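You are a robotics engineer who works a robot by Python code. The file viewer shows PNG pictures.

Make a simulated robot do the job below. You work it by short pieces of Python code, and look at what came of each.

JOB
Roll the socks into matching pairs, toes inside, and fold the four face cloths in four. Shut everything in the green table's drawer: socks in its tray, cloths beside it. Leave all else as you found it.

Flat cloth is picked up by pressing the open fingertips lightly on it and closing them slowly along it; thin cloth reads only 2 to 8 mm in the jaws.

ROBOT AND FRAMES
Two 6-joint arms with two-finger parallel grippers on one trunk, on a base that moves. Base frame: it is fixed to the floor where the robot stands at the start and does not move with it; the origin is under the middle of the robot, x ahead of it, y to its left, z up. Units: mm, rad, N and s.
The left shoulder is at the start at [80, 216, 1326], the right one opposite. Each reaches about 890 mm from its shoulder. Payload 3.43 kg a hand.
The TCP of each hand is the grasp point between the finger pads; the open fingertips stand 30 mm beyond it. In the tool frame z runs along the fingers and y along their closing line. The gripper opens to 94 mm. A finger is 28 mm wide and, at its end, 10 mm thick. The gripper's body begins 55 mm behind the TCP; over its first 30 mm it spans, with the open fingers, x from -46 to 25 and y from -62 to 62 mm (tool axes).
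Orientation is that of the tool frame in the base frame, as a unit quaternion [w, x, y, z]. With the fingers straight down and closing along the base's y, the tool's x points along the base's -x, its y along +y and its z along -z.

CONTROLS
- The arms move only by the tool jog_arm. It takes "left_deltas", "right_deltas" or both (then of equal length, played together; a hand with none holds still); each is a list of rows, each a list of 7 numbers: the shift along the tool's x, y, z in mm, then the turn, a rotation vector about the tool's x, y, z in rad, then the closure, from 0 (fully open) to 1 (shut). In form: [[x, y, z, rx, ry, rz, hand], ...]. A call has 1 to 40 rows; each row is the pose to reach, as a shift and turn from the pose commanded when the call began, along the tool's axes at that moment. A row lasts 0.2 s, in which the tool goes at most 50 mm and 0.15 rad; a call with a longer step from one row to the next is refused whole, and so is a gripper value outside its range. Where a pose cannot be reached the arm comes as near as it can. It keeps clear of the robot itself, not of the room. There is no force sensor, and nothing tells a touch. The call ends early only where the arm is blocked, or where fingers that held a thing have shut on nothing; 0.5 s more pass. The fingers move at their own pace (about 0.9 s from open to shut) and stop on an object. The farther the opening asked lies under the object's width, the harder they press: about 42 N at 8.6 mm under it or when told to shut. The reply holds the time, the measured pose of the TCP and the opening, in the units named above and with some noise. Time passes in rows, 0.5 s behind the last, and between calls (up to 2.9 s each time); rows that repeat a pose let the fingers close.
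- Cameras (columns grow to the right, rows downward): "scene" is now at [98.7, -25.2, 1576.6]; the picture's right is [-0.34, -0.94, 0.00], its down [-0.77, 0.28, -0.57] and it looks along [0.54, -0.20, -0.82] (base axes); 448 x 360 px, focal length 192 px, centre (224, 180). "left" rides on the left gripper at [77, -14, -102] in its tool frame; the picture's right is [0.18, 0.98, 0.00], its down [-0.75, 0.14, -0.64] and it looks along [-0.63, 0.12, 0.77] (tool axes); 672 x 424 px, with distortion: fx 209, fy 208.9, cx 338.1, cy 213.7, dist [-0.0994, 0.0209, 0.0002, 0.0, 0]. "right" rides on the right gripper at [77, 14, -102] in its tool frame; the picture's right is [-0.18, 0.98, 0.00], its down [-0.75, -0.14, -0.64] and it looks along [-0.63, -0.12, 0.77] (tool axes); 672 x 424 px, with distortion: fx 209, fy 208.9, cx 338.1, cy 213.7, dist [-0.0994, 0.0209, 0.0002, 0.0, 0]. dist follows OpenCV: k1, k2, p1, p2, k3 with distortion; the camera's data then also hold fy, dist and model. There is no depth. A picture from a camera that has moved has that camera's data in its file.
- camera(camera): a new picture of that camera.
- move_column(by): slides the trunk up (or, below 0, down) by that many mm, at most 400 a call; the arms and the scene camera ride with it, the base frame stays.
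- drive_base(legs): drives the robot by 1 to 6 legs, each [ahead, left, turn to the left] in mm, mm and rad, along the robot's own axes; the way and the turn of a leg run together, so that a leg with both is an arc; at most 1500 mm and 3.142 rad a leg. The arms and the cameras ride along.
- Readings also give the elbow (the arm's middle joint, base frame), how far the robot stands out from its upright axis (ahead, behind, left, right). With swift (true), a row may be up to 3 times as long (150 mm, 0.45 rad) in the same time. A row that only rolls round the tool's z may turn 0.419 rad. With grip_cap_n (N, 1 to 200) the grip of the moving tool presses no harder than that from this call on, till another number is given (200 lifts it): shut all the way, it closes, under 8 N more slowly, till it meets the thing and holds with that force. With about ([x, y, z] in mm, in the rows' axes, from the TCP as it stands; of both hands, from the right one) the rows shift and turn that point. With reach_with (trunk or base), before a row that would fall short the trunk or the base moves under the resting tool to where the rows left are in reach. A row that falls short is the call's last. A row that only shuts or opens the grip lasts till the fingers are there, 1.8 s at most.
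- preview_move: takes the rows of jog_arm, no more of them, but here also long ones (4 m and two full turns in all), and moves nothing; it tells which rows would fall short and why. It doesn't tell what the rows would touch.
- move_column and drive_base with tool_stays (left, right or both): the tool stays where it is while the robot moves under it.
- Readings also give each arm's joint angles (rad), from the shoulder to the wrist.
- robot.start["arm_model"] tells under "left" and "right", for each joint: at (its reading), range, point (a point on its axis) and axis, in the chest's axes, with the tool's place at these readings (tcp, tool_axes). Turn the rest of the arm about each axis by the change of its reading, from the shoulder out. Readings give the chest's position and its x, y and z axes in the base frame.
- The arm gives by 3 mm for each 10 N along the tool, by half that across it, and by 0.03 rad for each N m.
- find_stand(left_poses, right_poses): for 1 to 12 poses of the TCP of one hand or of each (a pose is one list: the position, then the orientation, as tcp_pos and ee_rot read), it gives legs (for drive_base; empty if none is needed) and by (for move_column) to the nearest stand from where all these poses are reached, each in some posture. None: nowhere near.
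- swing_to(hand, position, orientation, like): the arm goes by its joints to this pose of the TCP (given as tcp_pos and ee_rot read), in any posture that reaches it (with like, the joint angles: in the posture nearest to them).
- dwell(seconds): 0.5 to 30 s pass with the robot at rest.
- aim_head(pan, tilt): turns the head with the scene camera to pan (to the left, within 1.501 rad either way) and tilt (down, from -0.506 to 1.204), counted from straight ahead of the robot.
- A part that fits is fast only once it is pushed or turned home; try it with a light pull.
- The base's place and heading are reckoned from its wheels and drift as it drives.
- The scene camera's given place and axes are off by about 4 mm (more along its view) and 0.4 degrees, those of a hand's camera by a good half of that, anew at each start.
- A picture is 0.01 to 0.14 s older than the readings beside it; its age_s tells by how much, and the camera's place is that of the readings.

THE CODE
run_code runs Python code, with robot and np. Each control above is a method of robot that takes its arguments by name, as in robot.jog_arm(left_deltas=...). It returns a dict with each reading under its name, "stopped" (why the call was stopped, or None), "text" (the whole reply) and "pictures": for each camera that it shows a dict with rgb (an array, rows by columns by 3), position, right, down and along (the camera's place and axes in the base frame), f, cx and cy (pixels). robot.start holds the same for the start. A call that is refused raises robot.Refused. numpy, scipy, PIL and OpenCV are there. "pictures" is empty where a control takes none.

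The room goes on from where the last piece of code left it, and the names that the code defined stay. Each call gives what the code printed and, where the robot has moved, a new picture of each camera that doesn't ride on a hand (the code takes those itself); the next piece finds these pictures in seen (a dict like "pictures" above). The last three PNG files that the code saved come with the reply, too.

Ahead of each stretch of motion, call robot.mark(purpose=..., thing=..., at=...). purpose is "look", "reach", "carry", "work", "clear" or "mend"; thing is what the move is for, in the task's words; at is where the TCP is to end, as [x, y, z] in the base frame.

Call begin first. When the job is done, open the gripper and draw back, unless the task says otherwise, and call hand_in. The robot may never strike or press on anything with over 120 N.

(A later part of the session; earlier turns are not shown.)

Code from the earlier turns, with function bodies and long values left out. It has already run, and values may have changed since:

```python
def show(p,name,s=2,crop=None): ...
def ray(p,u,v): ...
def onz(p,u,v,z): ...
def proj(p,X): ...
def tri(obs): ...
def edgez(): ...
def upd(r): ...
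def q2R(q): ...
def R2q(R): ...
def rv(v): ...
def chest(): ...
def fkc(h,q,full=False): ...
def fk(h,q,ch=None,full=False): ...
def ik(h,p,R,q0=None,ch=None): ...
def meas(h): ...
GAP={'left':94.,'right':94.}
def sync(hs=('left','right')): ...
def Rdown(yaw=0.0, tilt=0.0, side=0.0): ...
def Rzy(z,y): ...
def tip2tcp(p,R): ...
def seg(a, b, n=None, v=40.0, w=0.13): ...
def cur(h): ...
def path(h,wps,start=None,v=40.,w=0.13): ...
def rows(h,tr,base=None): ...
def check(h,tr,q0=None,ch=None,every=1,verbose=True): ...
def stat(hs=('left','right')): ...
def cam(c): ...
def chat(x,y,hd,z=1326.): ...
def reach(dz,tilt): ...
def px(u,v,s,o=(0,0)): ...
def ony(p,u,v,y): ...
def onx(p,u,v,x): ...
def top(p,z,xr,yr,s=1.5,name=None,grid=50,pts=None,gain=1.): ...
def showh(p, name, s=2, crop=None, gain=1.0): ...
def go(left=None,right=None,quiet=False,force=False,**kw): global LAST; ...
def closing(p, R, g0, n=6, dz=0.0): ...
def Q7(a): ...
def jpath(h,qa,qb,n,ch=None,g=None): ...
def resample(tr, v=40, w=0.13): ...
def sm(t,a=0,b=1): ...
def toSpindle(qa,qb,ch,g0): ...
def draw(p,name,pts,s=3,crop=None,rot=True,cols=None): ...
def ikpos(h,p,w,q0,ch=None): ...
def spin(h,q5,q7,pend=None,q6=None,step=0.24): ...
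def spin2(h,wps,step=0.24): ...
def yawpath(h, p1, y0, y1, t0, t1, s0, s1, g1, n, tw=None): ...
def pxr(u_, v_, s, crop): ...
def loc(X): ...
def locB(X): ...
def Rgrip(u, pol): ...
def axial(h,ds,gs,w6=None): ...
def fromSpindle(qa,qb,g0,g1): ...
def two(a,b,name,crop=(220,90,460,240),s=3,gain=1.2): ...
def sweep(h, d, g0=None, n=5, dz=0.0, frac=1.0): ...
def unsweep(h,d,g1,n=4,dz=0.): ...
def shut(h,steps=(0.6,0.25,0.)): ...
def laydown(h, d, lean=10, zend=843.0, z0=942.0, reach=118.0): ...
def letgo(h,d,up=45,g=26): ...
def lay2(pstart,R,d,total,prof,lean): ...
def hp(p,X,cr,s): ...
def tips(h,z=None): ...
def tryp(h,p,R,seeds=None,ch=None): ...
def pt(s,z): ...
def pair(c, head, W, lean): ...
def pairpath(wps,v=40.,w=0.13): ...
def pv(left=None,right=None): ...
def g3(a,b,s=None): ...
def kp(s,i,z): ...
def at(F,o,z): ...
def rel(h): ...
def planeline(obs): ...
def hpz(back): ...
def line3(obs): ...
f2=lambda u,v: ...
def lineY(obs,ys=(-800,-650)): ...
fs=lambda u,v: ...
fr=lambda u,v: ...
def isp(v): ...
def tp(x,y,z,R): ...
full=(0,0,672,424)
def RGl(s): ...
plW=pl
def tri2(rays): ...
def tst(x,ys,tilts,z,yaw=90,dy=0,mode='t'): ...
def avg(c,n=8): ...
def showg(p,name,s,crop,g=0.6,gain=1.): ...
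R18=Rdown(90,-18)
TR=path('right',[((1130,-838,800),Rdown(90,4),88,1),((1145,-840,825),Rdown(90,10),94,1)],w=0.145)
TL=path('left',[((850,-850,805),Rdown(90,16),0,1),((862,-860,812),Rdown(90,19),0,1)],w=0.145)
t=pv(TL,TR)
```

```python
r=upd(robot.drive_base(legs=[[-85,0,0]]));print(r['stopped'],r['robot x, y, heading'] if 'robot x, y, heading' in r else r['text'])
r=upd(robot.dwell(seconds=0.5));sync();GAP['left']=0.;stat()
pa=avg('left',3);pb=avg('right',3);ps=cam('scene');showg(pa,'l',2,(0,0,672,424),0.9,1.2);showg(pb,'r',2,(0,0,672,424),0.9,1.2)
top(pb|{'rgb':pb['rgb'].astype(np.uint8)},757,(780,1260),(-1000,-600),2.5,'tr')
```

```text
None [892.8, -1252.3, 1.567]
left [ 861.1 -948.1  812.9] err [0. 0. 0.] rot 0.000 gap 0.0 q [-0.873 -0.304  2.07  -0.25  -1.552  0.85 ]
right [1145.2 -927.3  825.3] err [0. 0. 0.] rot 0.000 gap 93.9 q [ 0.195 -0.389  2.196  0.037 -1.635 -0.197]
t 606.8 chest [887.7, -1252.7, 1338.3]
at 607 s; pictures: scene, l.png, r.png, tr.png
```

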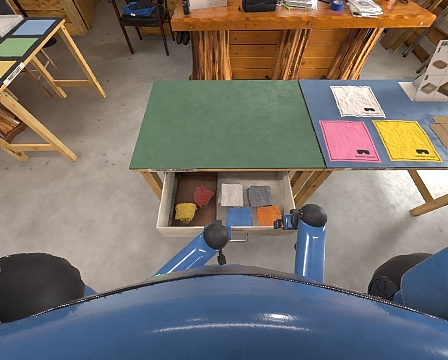

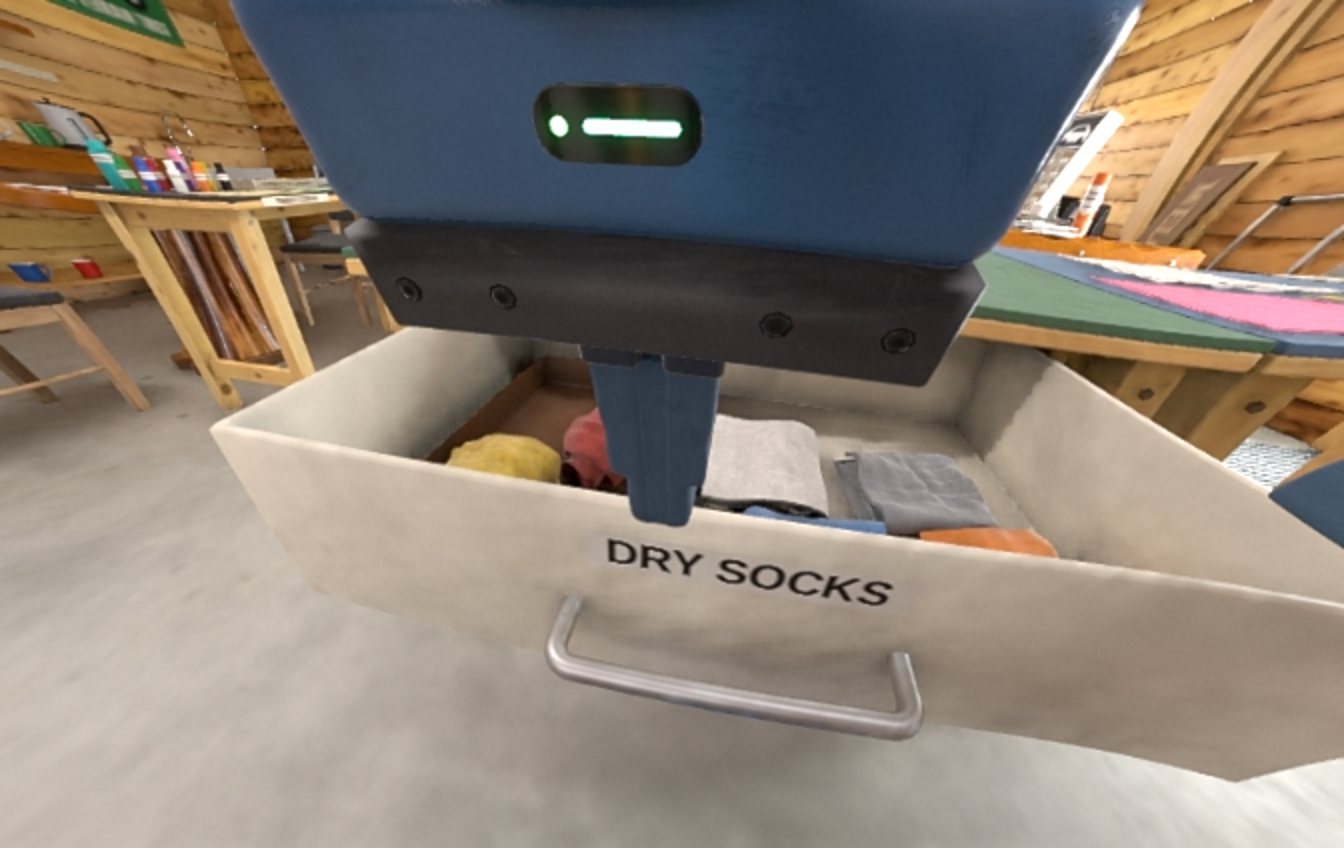

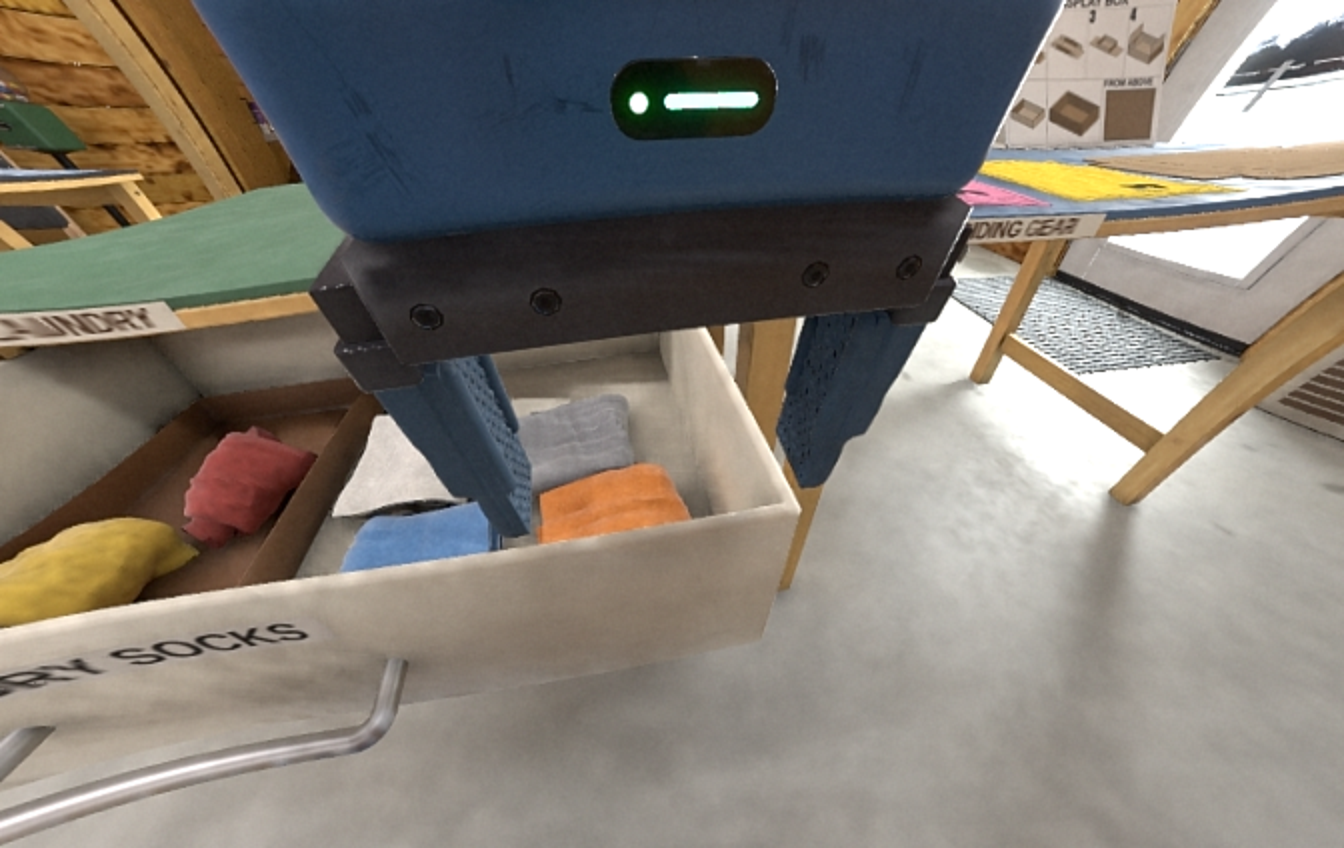

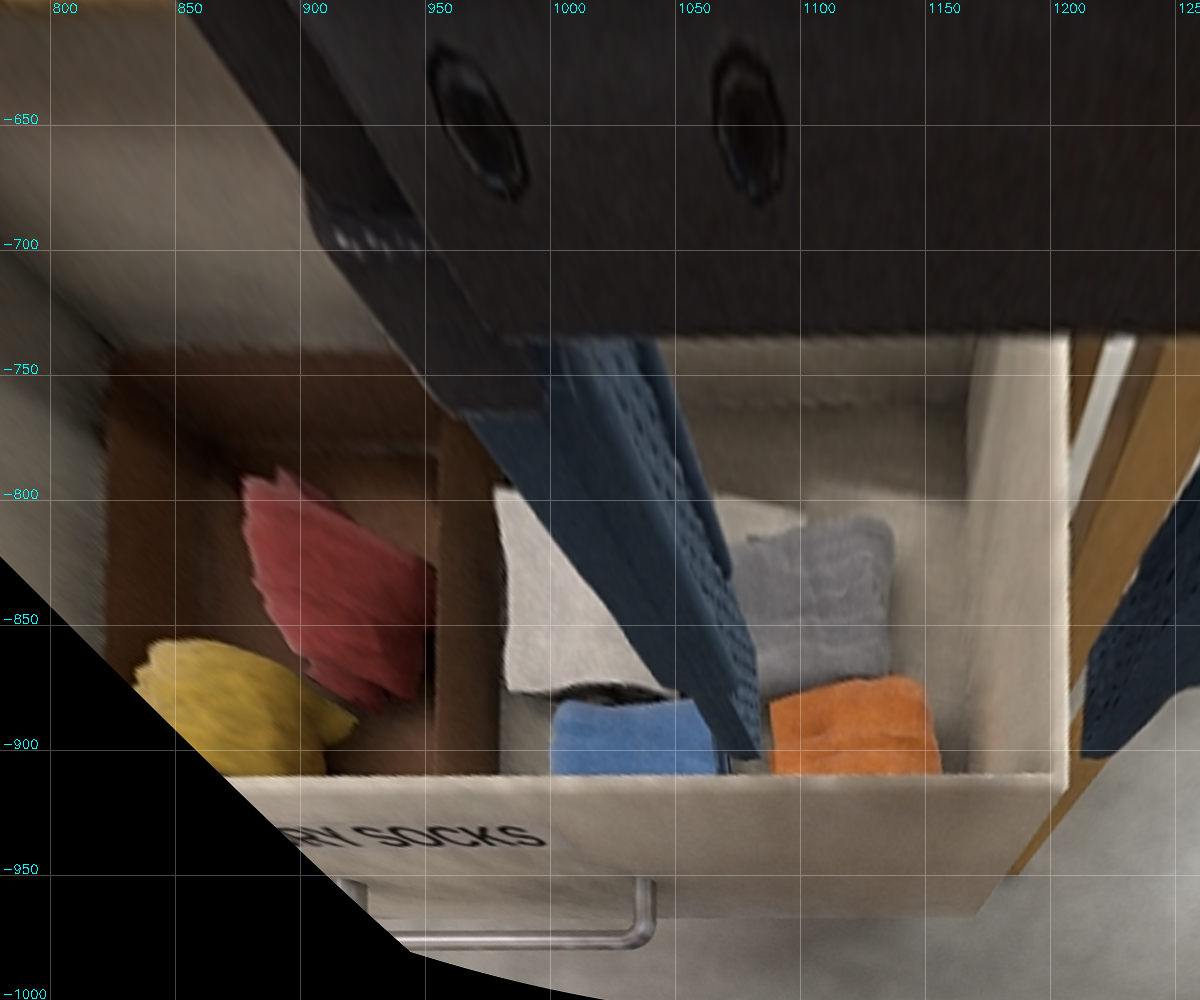

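```python
print(tri([(pa,*pxr(900,656,2,full)),(pb,*pxr(397,661,2,full))]))
def PP(y,t,z=712,x=886): 
    R=Rdown(90,t);return (tp(x,y,z,R),R,0.)
TA=path('left',[PP(-943,17,755,875)+(1,),PP(-941,15,722,884)+(1,),PP(-934,15,712)+(1,)],w=0.145)
ys=[-925,-910,-888,-862,-834,-806,-778,-750,-724,-700,-680,-665]
TB=[PP(y,15+25*(y+934)/269.) for y in ys]
check('left',TA+TB);t=pv(TA+TB);print(t)
```

```text
(array([ 990.6, -918.7,  676.3]), [2.2, 2.2])
left n 15 maxerr 0.0 at 13 min [-0.9  -0.27  1.16 -0.48 -1.5   0.74] max [-0.54  0.21  1.96 -0.2  -0.8   0.91] end [-0.54  0.21  1.16 -0.48 -0.8   0.78] maxstep 0.13
every row is in reach
at 607 s; pictures: scene
```

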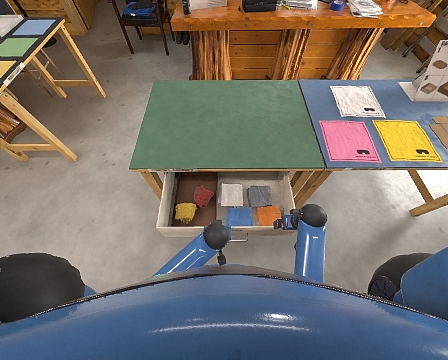

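```python
robot.mark(purpose='work',thing='drawer',at=[886,-655,735])
go(TA+TB)
p,R=meas('left');print('tips',(p+30*R[:,2]).round(1))
pa=avg('left',3);pb=avg('right',3);showg(pa,'l',2,(0,0,672,424),0.9,1.2);showg(pb,'r',2,(0,0,672,424),0.9,1.2)
```

```text
left [ 885.4 -690.8  730.1] err [-0.6 -6.5 -4.9] rot 0.024 gap 0.0 q [-0.543  0.202  1.164 -0.464 -0.824  0.766]
t 610.2 chest [888.1, -1252.4, 1338.3]
tips [ 885.3 -672.1  706.7]
at 611 s; pictures: scene, l.png, r.png
```

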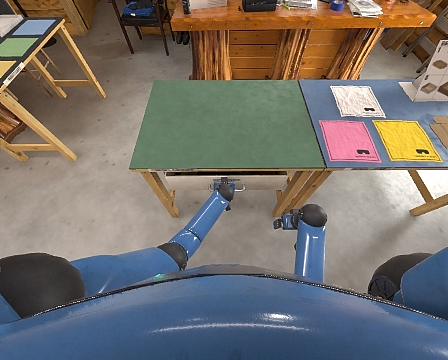

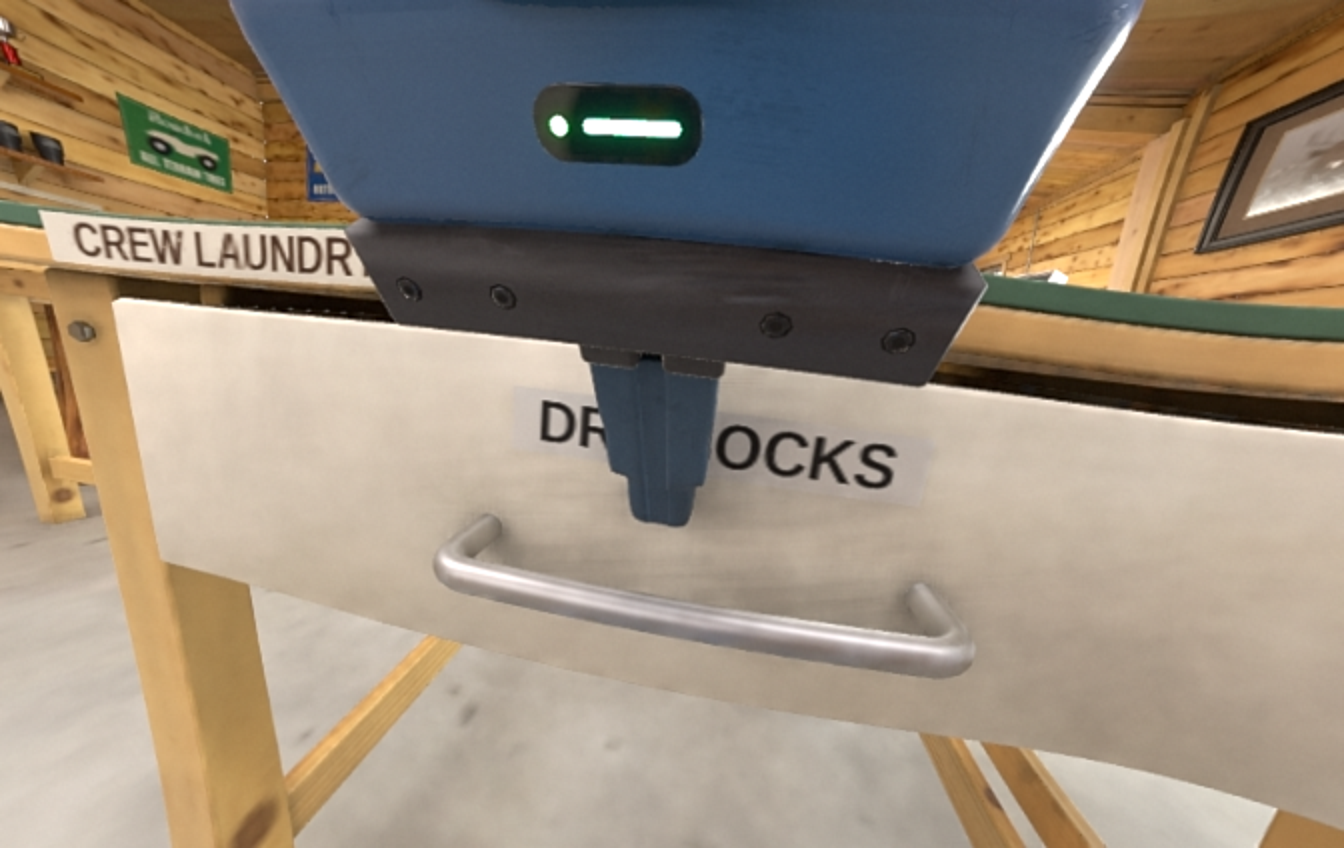

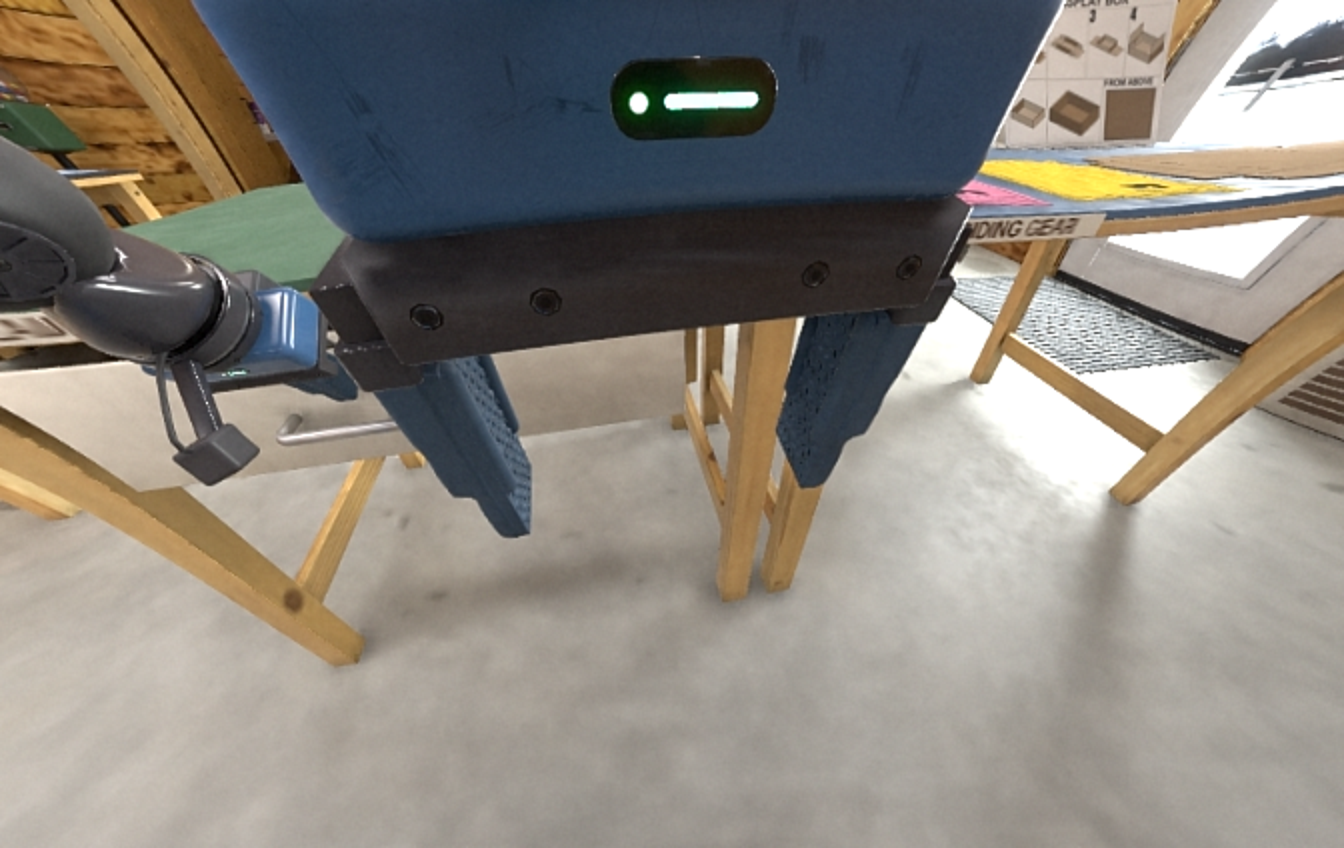

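```python
def postY(p,u,v,x=990.6):
    o,d=ray(p,*pxr(u,v,2,full));return (o+d*(x-o[0])/d[0]).round(1),(o+d*(676.3-o[2])/d[2]).round(1)
print(postY(pa,918,592))
TB=[PP(y,40) for y in (-653,-642,-634,-628,-624)]
go(TB)
p,R=meas('left');print('tips',(p+30*R[:,2]).round(1))
pa=avg('left',3);showg(pa,'l',2,(0,0,672,424),0.9,1.2);ps=cam('scene');show(ps,'s',6,(120,140,340,240))
```

```text
(array([ 990.6, -657.5,  671.2]), array([ 985.4, -666.5,  676.3]))
left [ 885.3 -656.3  730.3] err [ -0.7 -13.   -4.7] rot 0.028 gap 0.0 q [-0.497  0.312  1.004 -0.452 -0.766  0.738]
t 612.6 chest [888.1, -1256.0, 1338.3]
tips [ 885.1 -637.6  706.8]
at 614 s; pictures: scene, l.png, s.png
```

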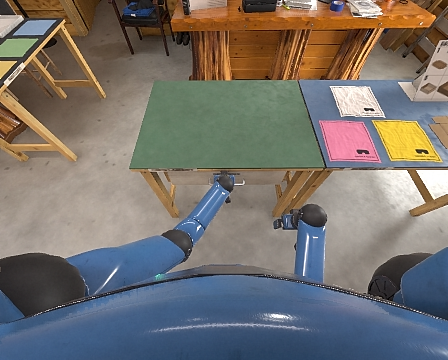

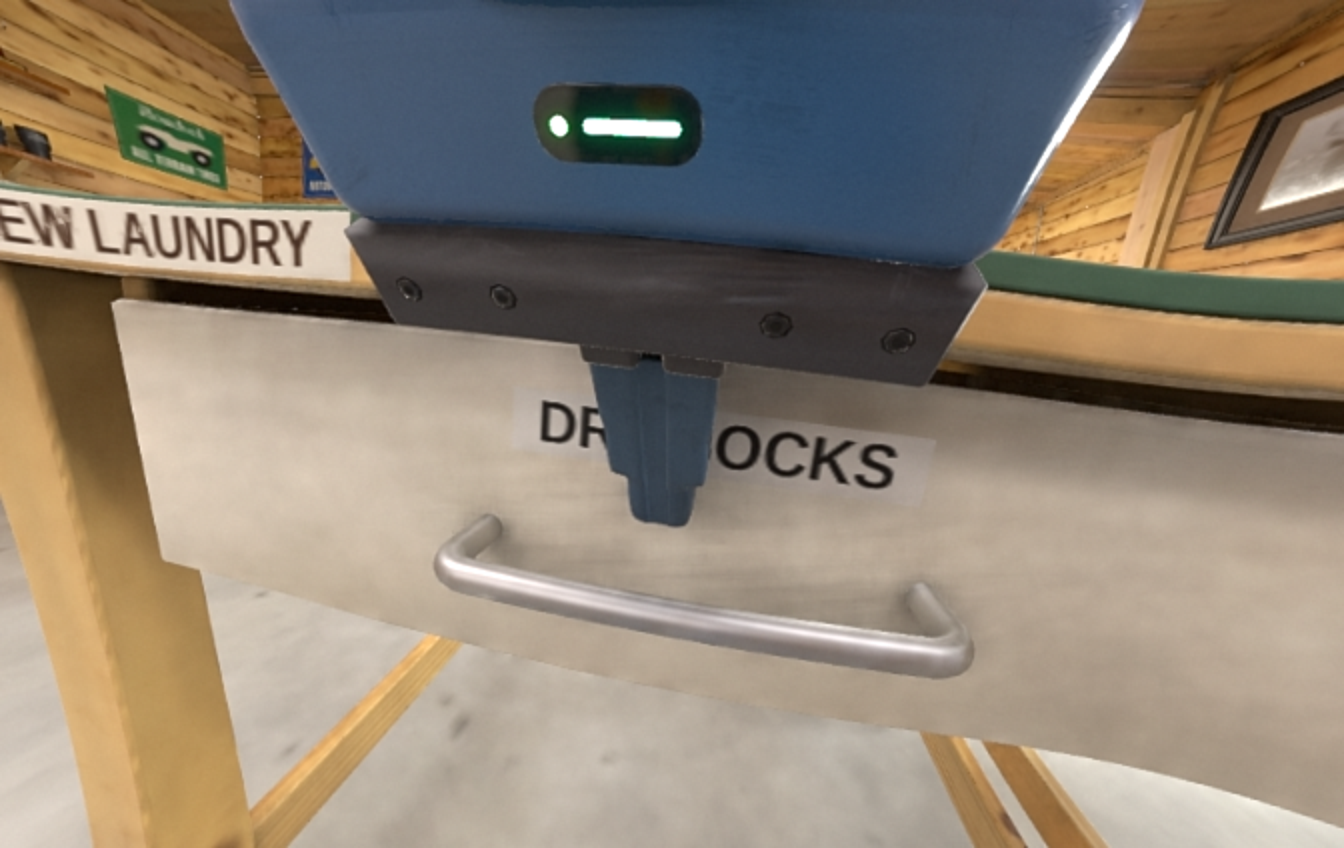

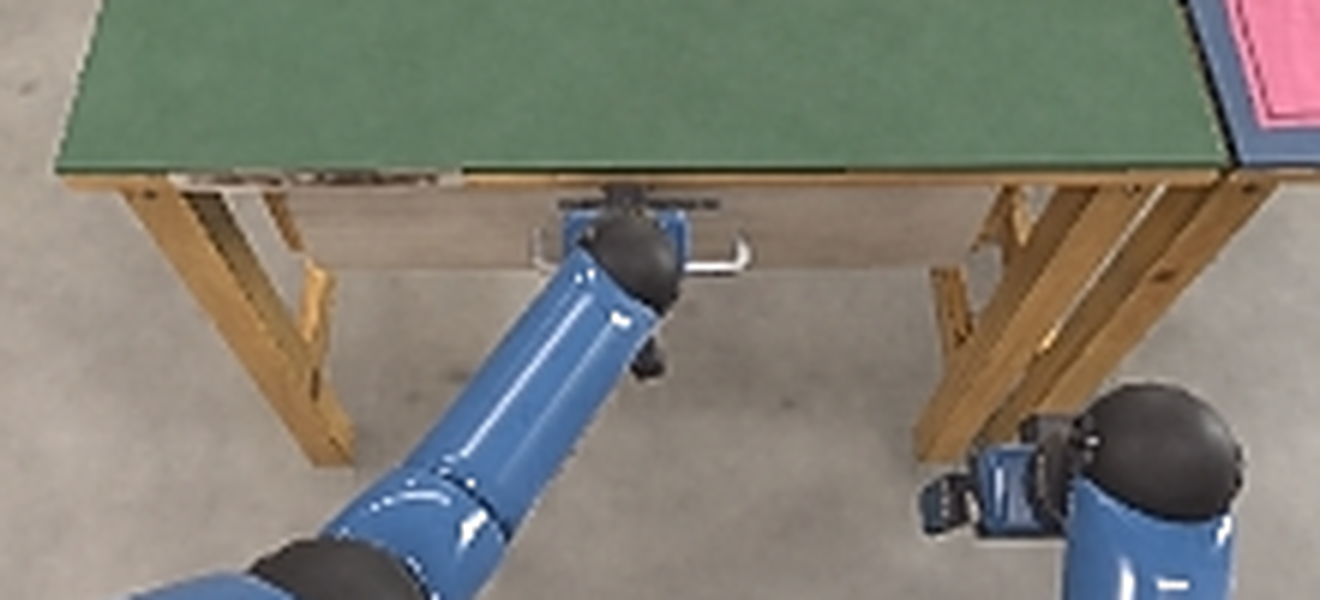

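```python
robot.mark(purpose='clear',thing='drawer',at=[820,-830,820])
TL=path('left',[PP(-655,40,711)+(1,),(tp(882,-690,722,Rdown(90,37)),Rdown(90,37),20,1),((855,-775,785),Rdown(90,27),70),((825,-830,820),Rdown(90,20),94)],w=0.145)
check('left',TL);t=pv(TL);print(t)
if 'every row is in reach' in t:
    go(TL)
    pa=avg('left',4);pb=avg('right',4);showg(pa,'l',2,(0,0,672,424),0.9,1.2);showg(pb,'r',2,(0,0,672,424),0.9,1.2);ps=cam('scene');show(ps,'s',2.5);stat()
```

```text
left n 7 maxerr 0.0 at 1 min [-0.55 -0.11  1.1  -0.47 -1.5   0.49] max [-0.5   0.25  1.92 -0.17 -0.78  0.77] end [-0.5  -0.11  1.92 -0.17 -1.5   0.49] maxstep 0.19
every row is in reach
left [ 825.  -829.6  820. ] err [0.  0.4 0. ] rot 0.006 gap 93.9 q [-0.508 -0.117  1.927 -0.168 -1.506  0.492]
t 615.5 chest [888.0, -1251.1, 1338.3]
left [ 825.  -829.6  820. ] err [0.  0.4 0. ] rot 0.006 gap 93.9 q [-0.508 -0.117  1.927 -0.168 -1.506  0.492]
right [1145.3 -926.3  824.8] err [ 0.1  1.  -0.5] rot 0.002 gap 93.9 q [ 0.195 -0.389  2.194  0.037 -1.635 -0.197]
t 615.5 chest [888.0, -1251.1, 1338.3]
at 616 s; pictures: scene, l.png, r.png, s.png
```

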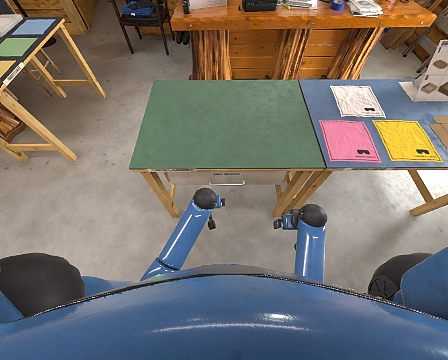

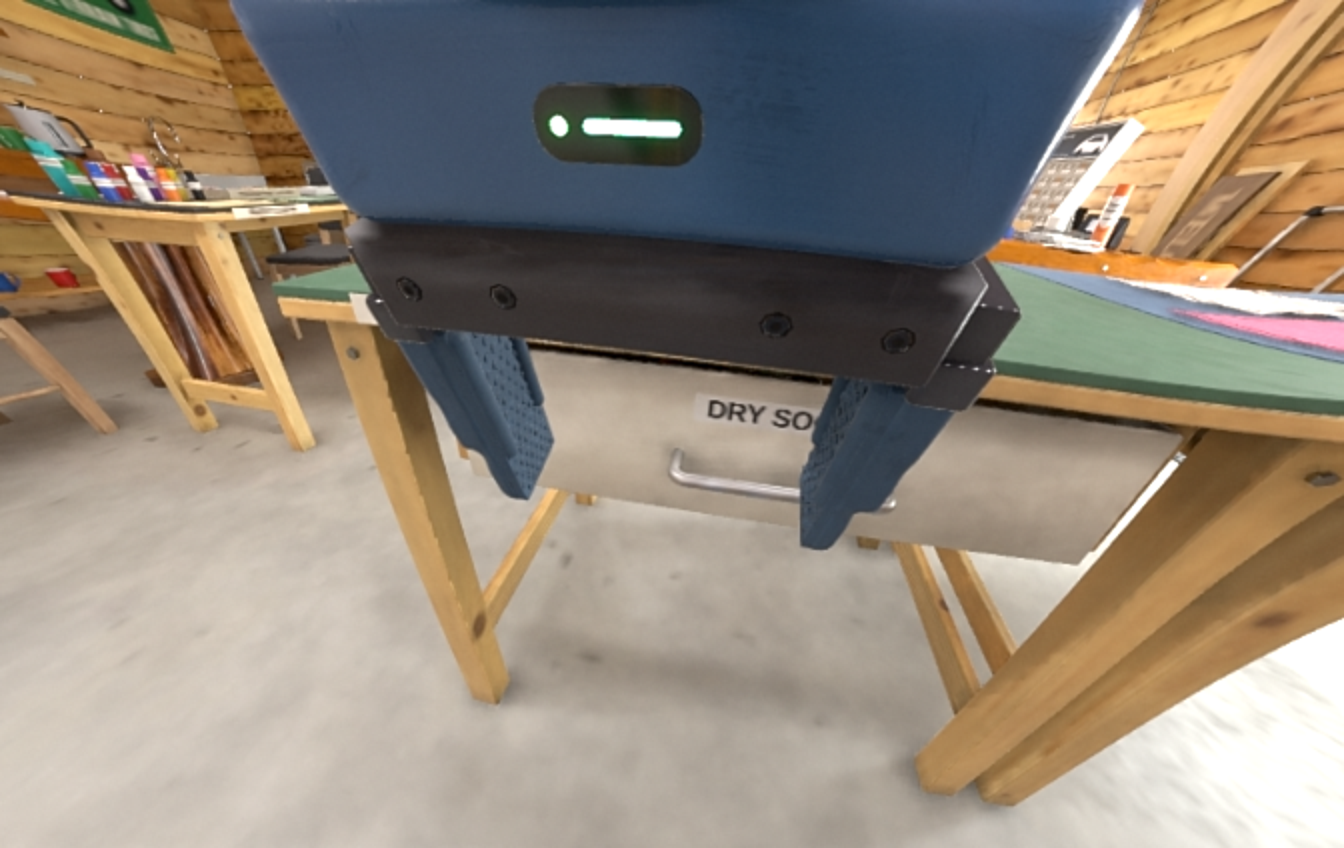

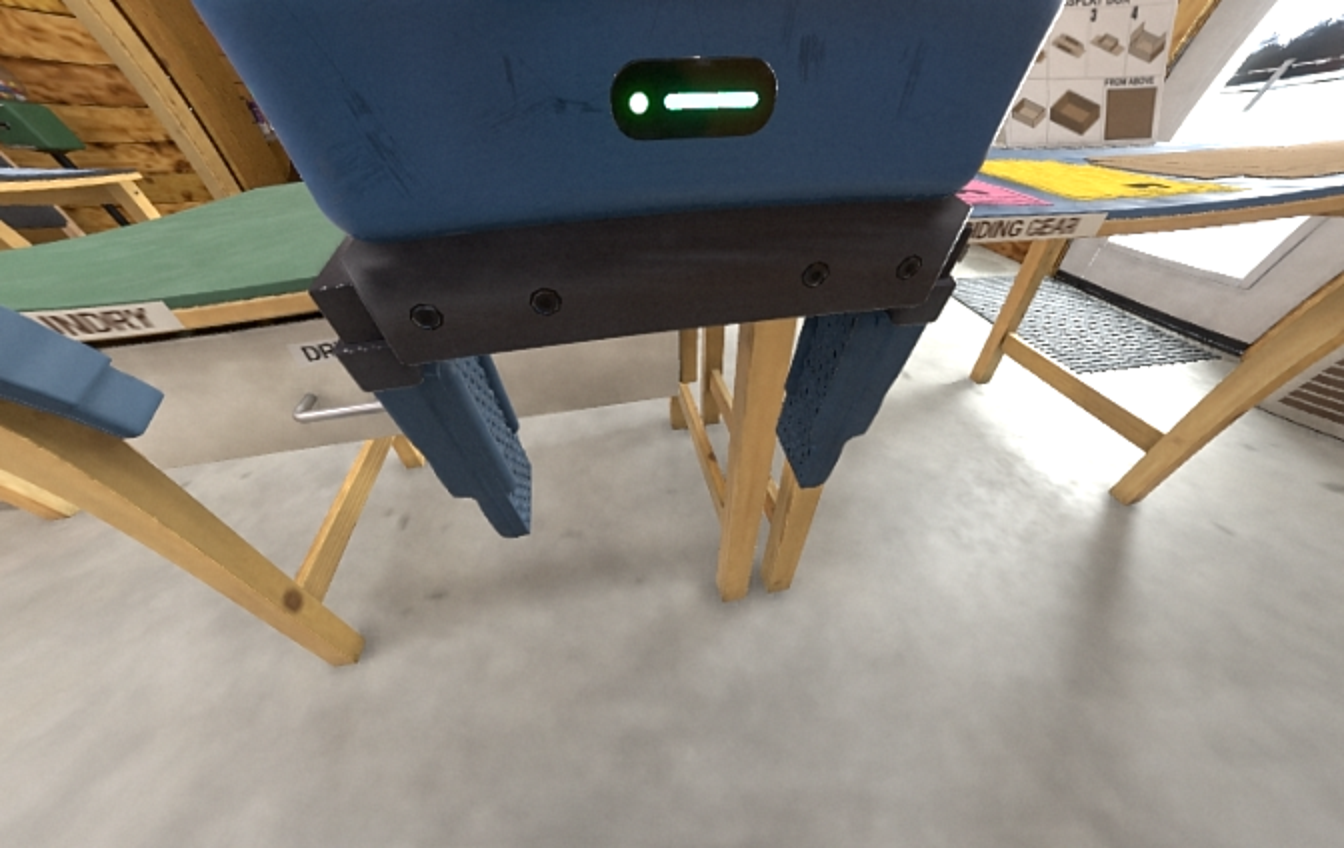

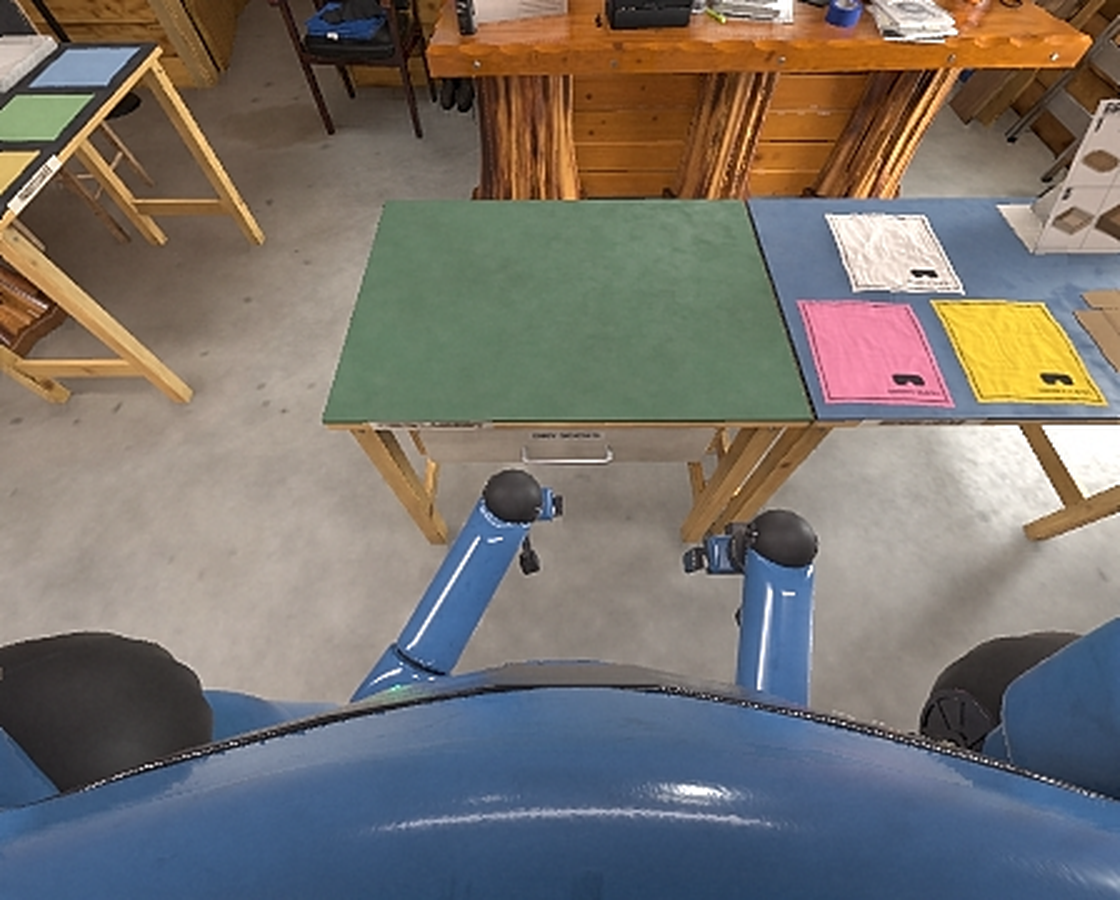

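```python
print('post',tri([(pa,*pxr(678,452,2,full)),(pb,*pxr(311,397,2,full))]))
print('label corner on table edge',tri([(pb,*pxr(186,330,2,full)),(ps,*px(492,427,2.5))]))
```

```text
post (array([ 810.1, -628.1,  675. ]), [1.7, 1.7])
label corner on table edge (array([ 751.5, -636.1,  770.5]), [0.6, 0.6])
at 616 s; pictures: none, as the robot has not moved
```

Request:
hand_in()

```text
Handed in.
```

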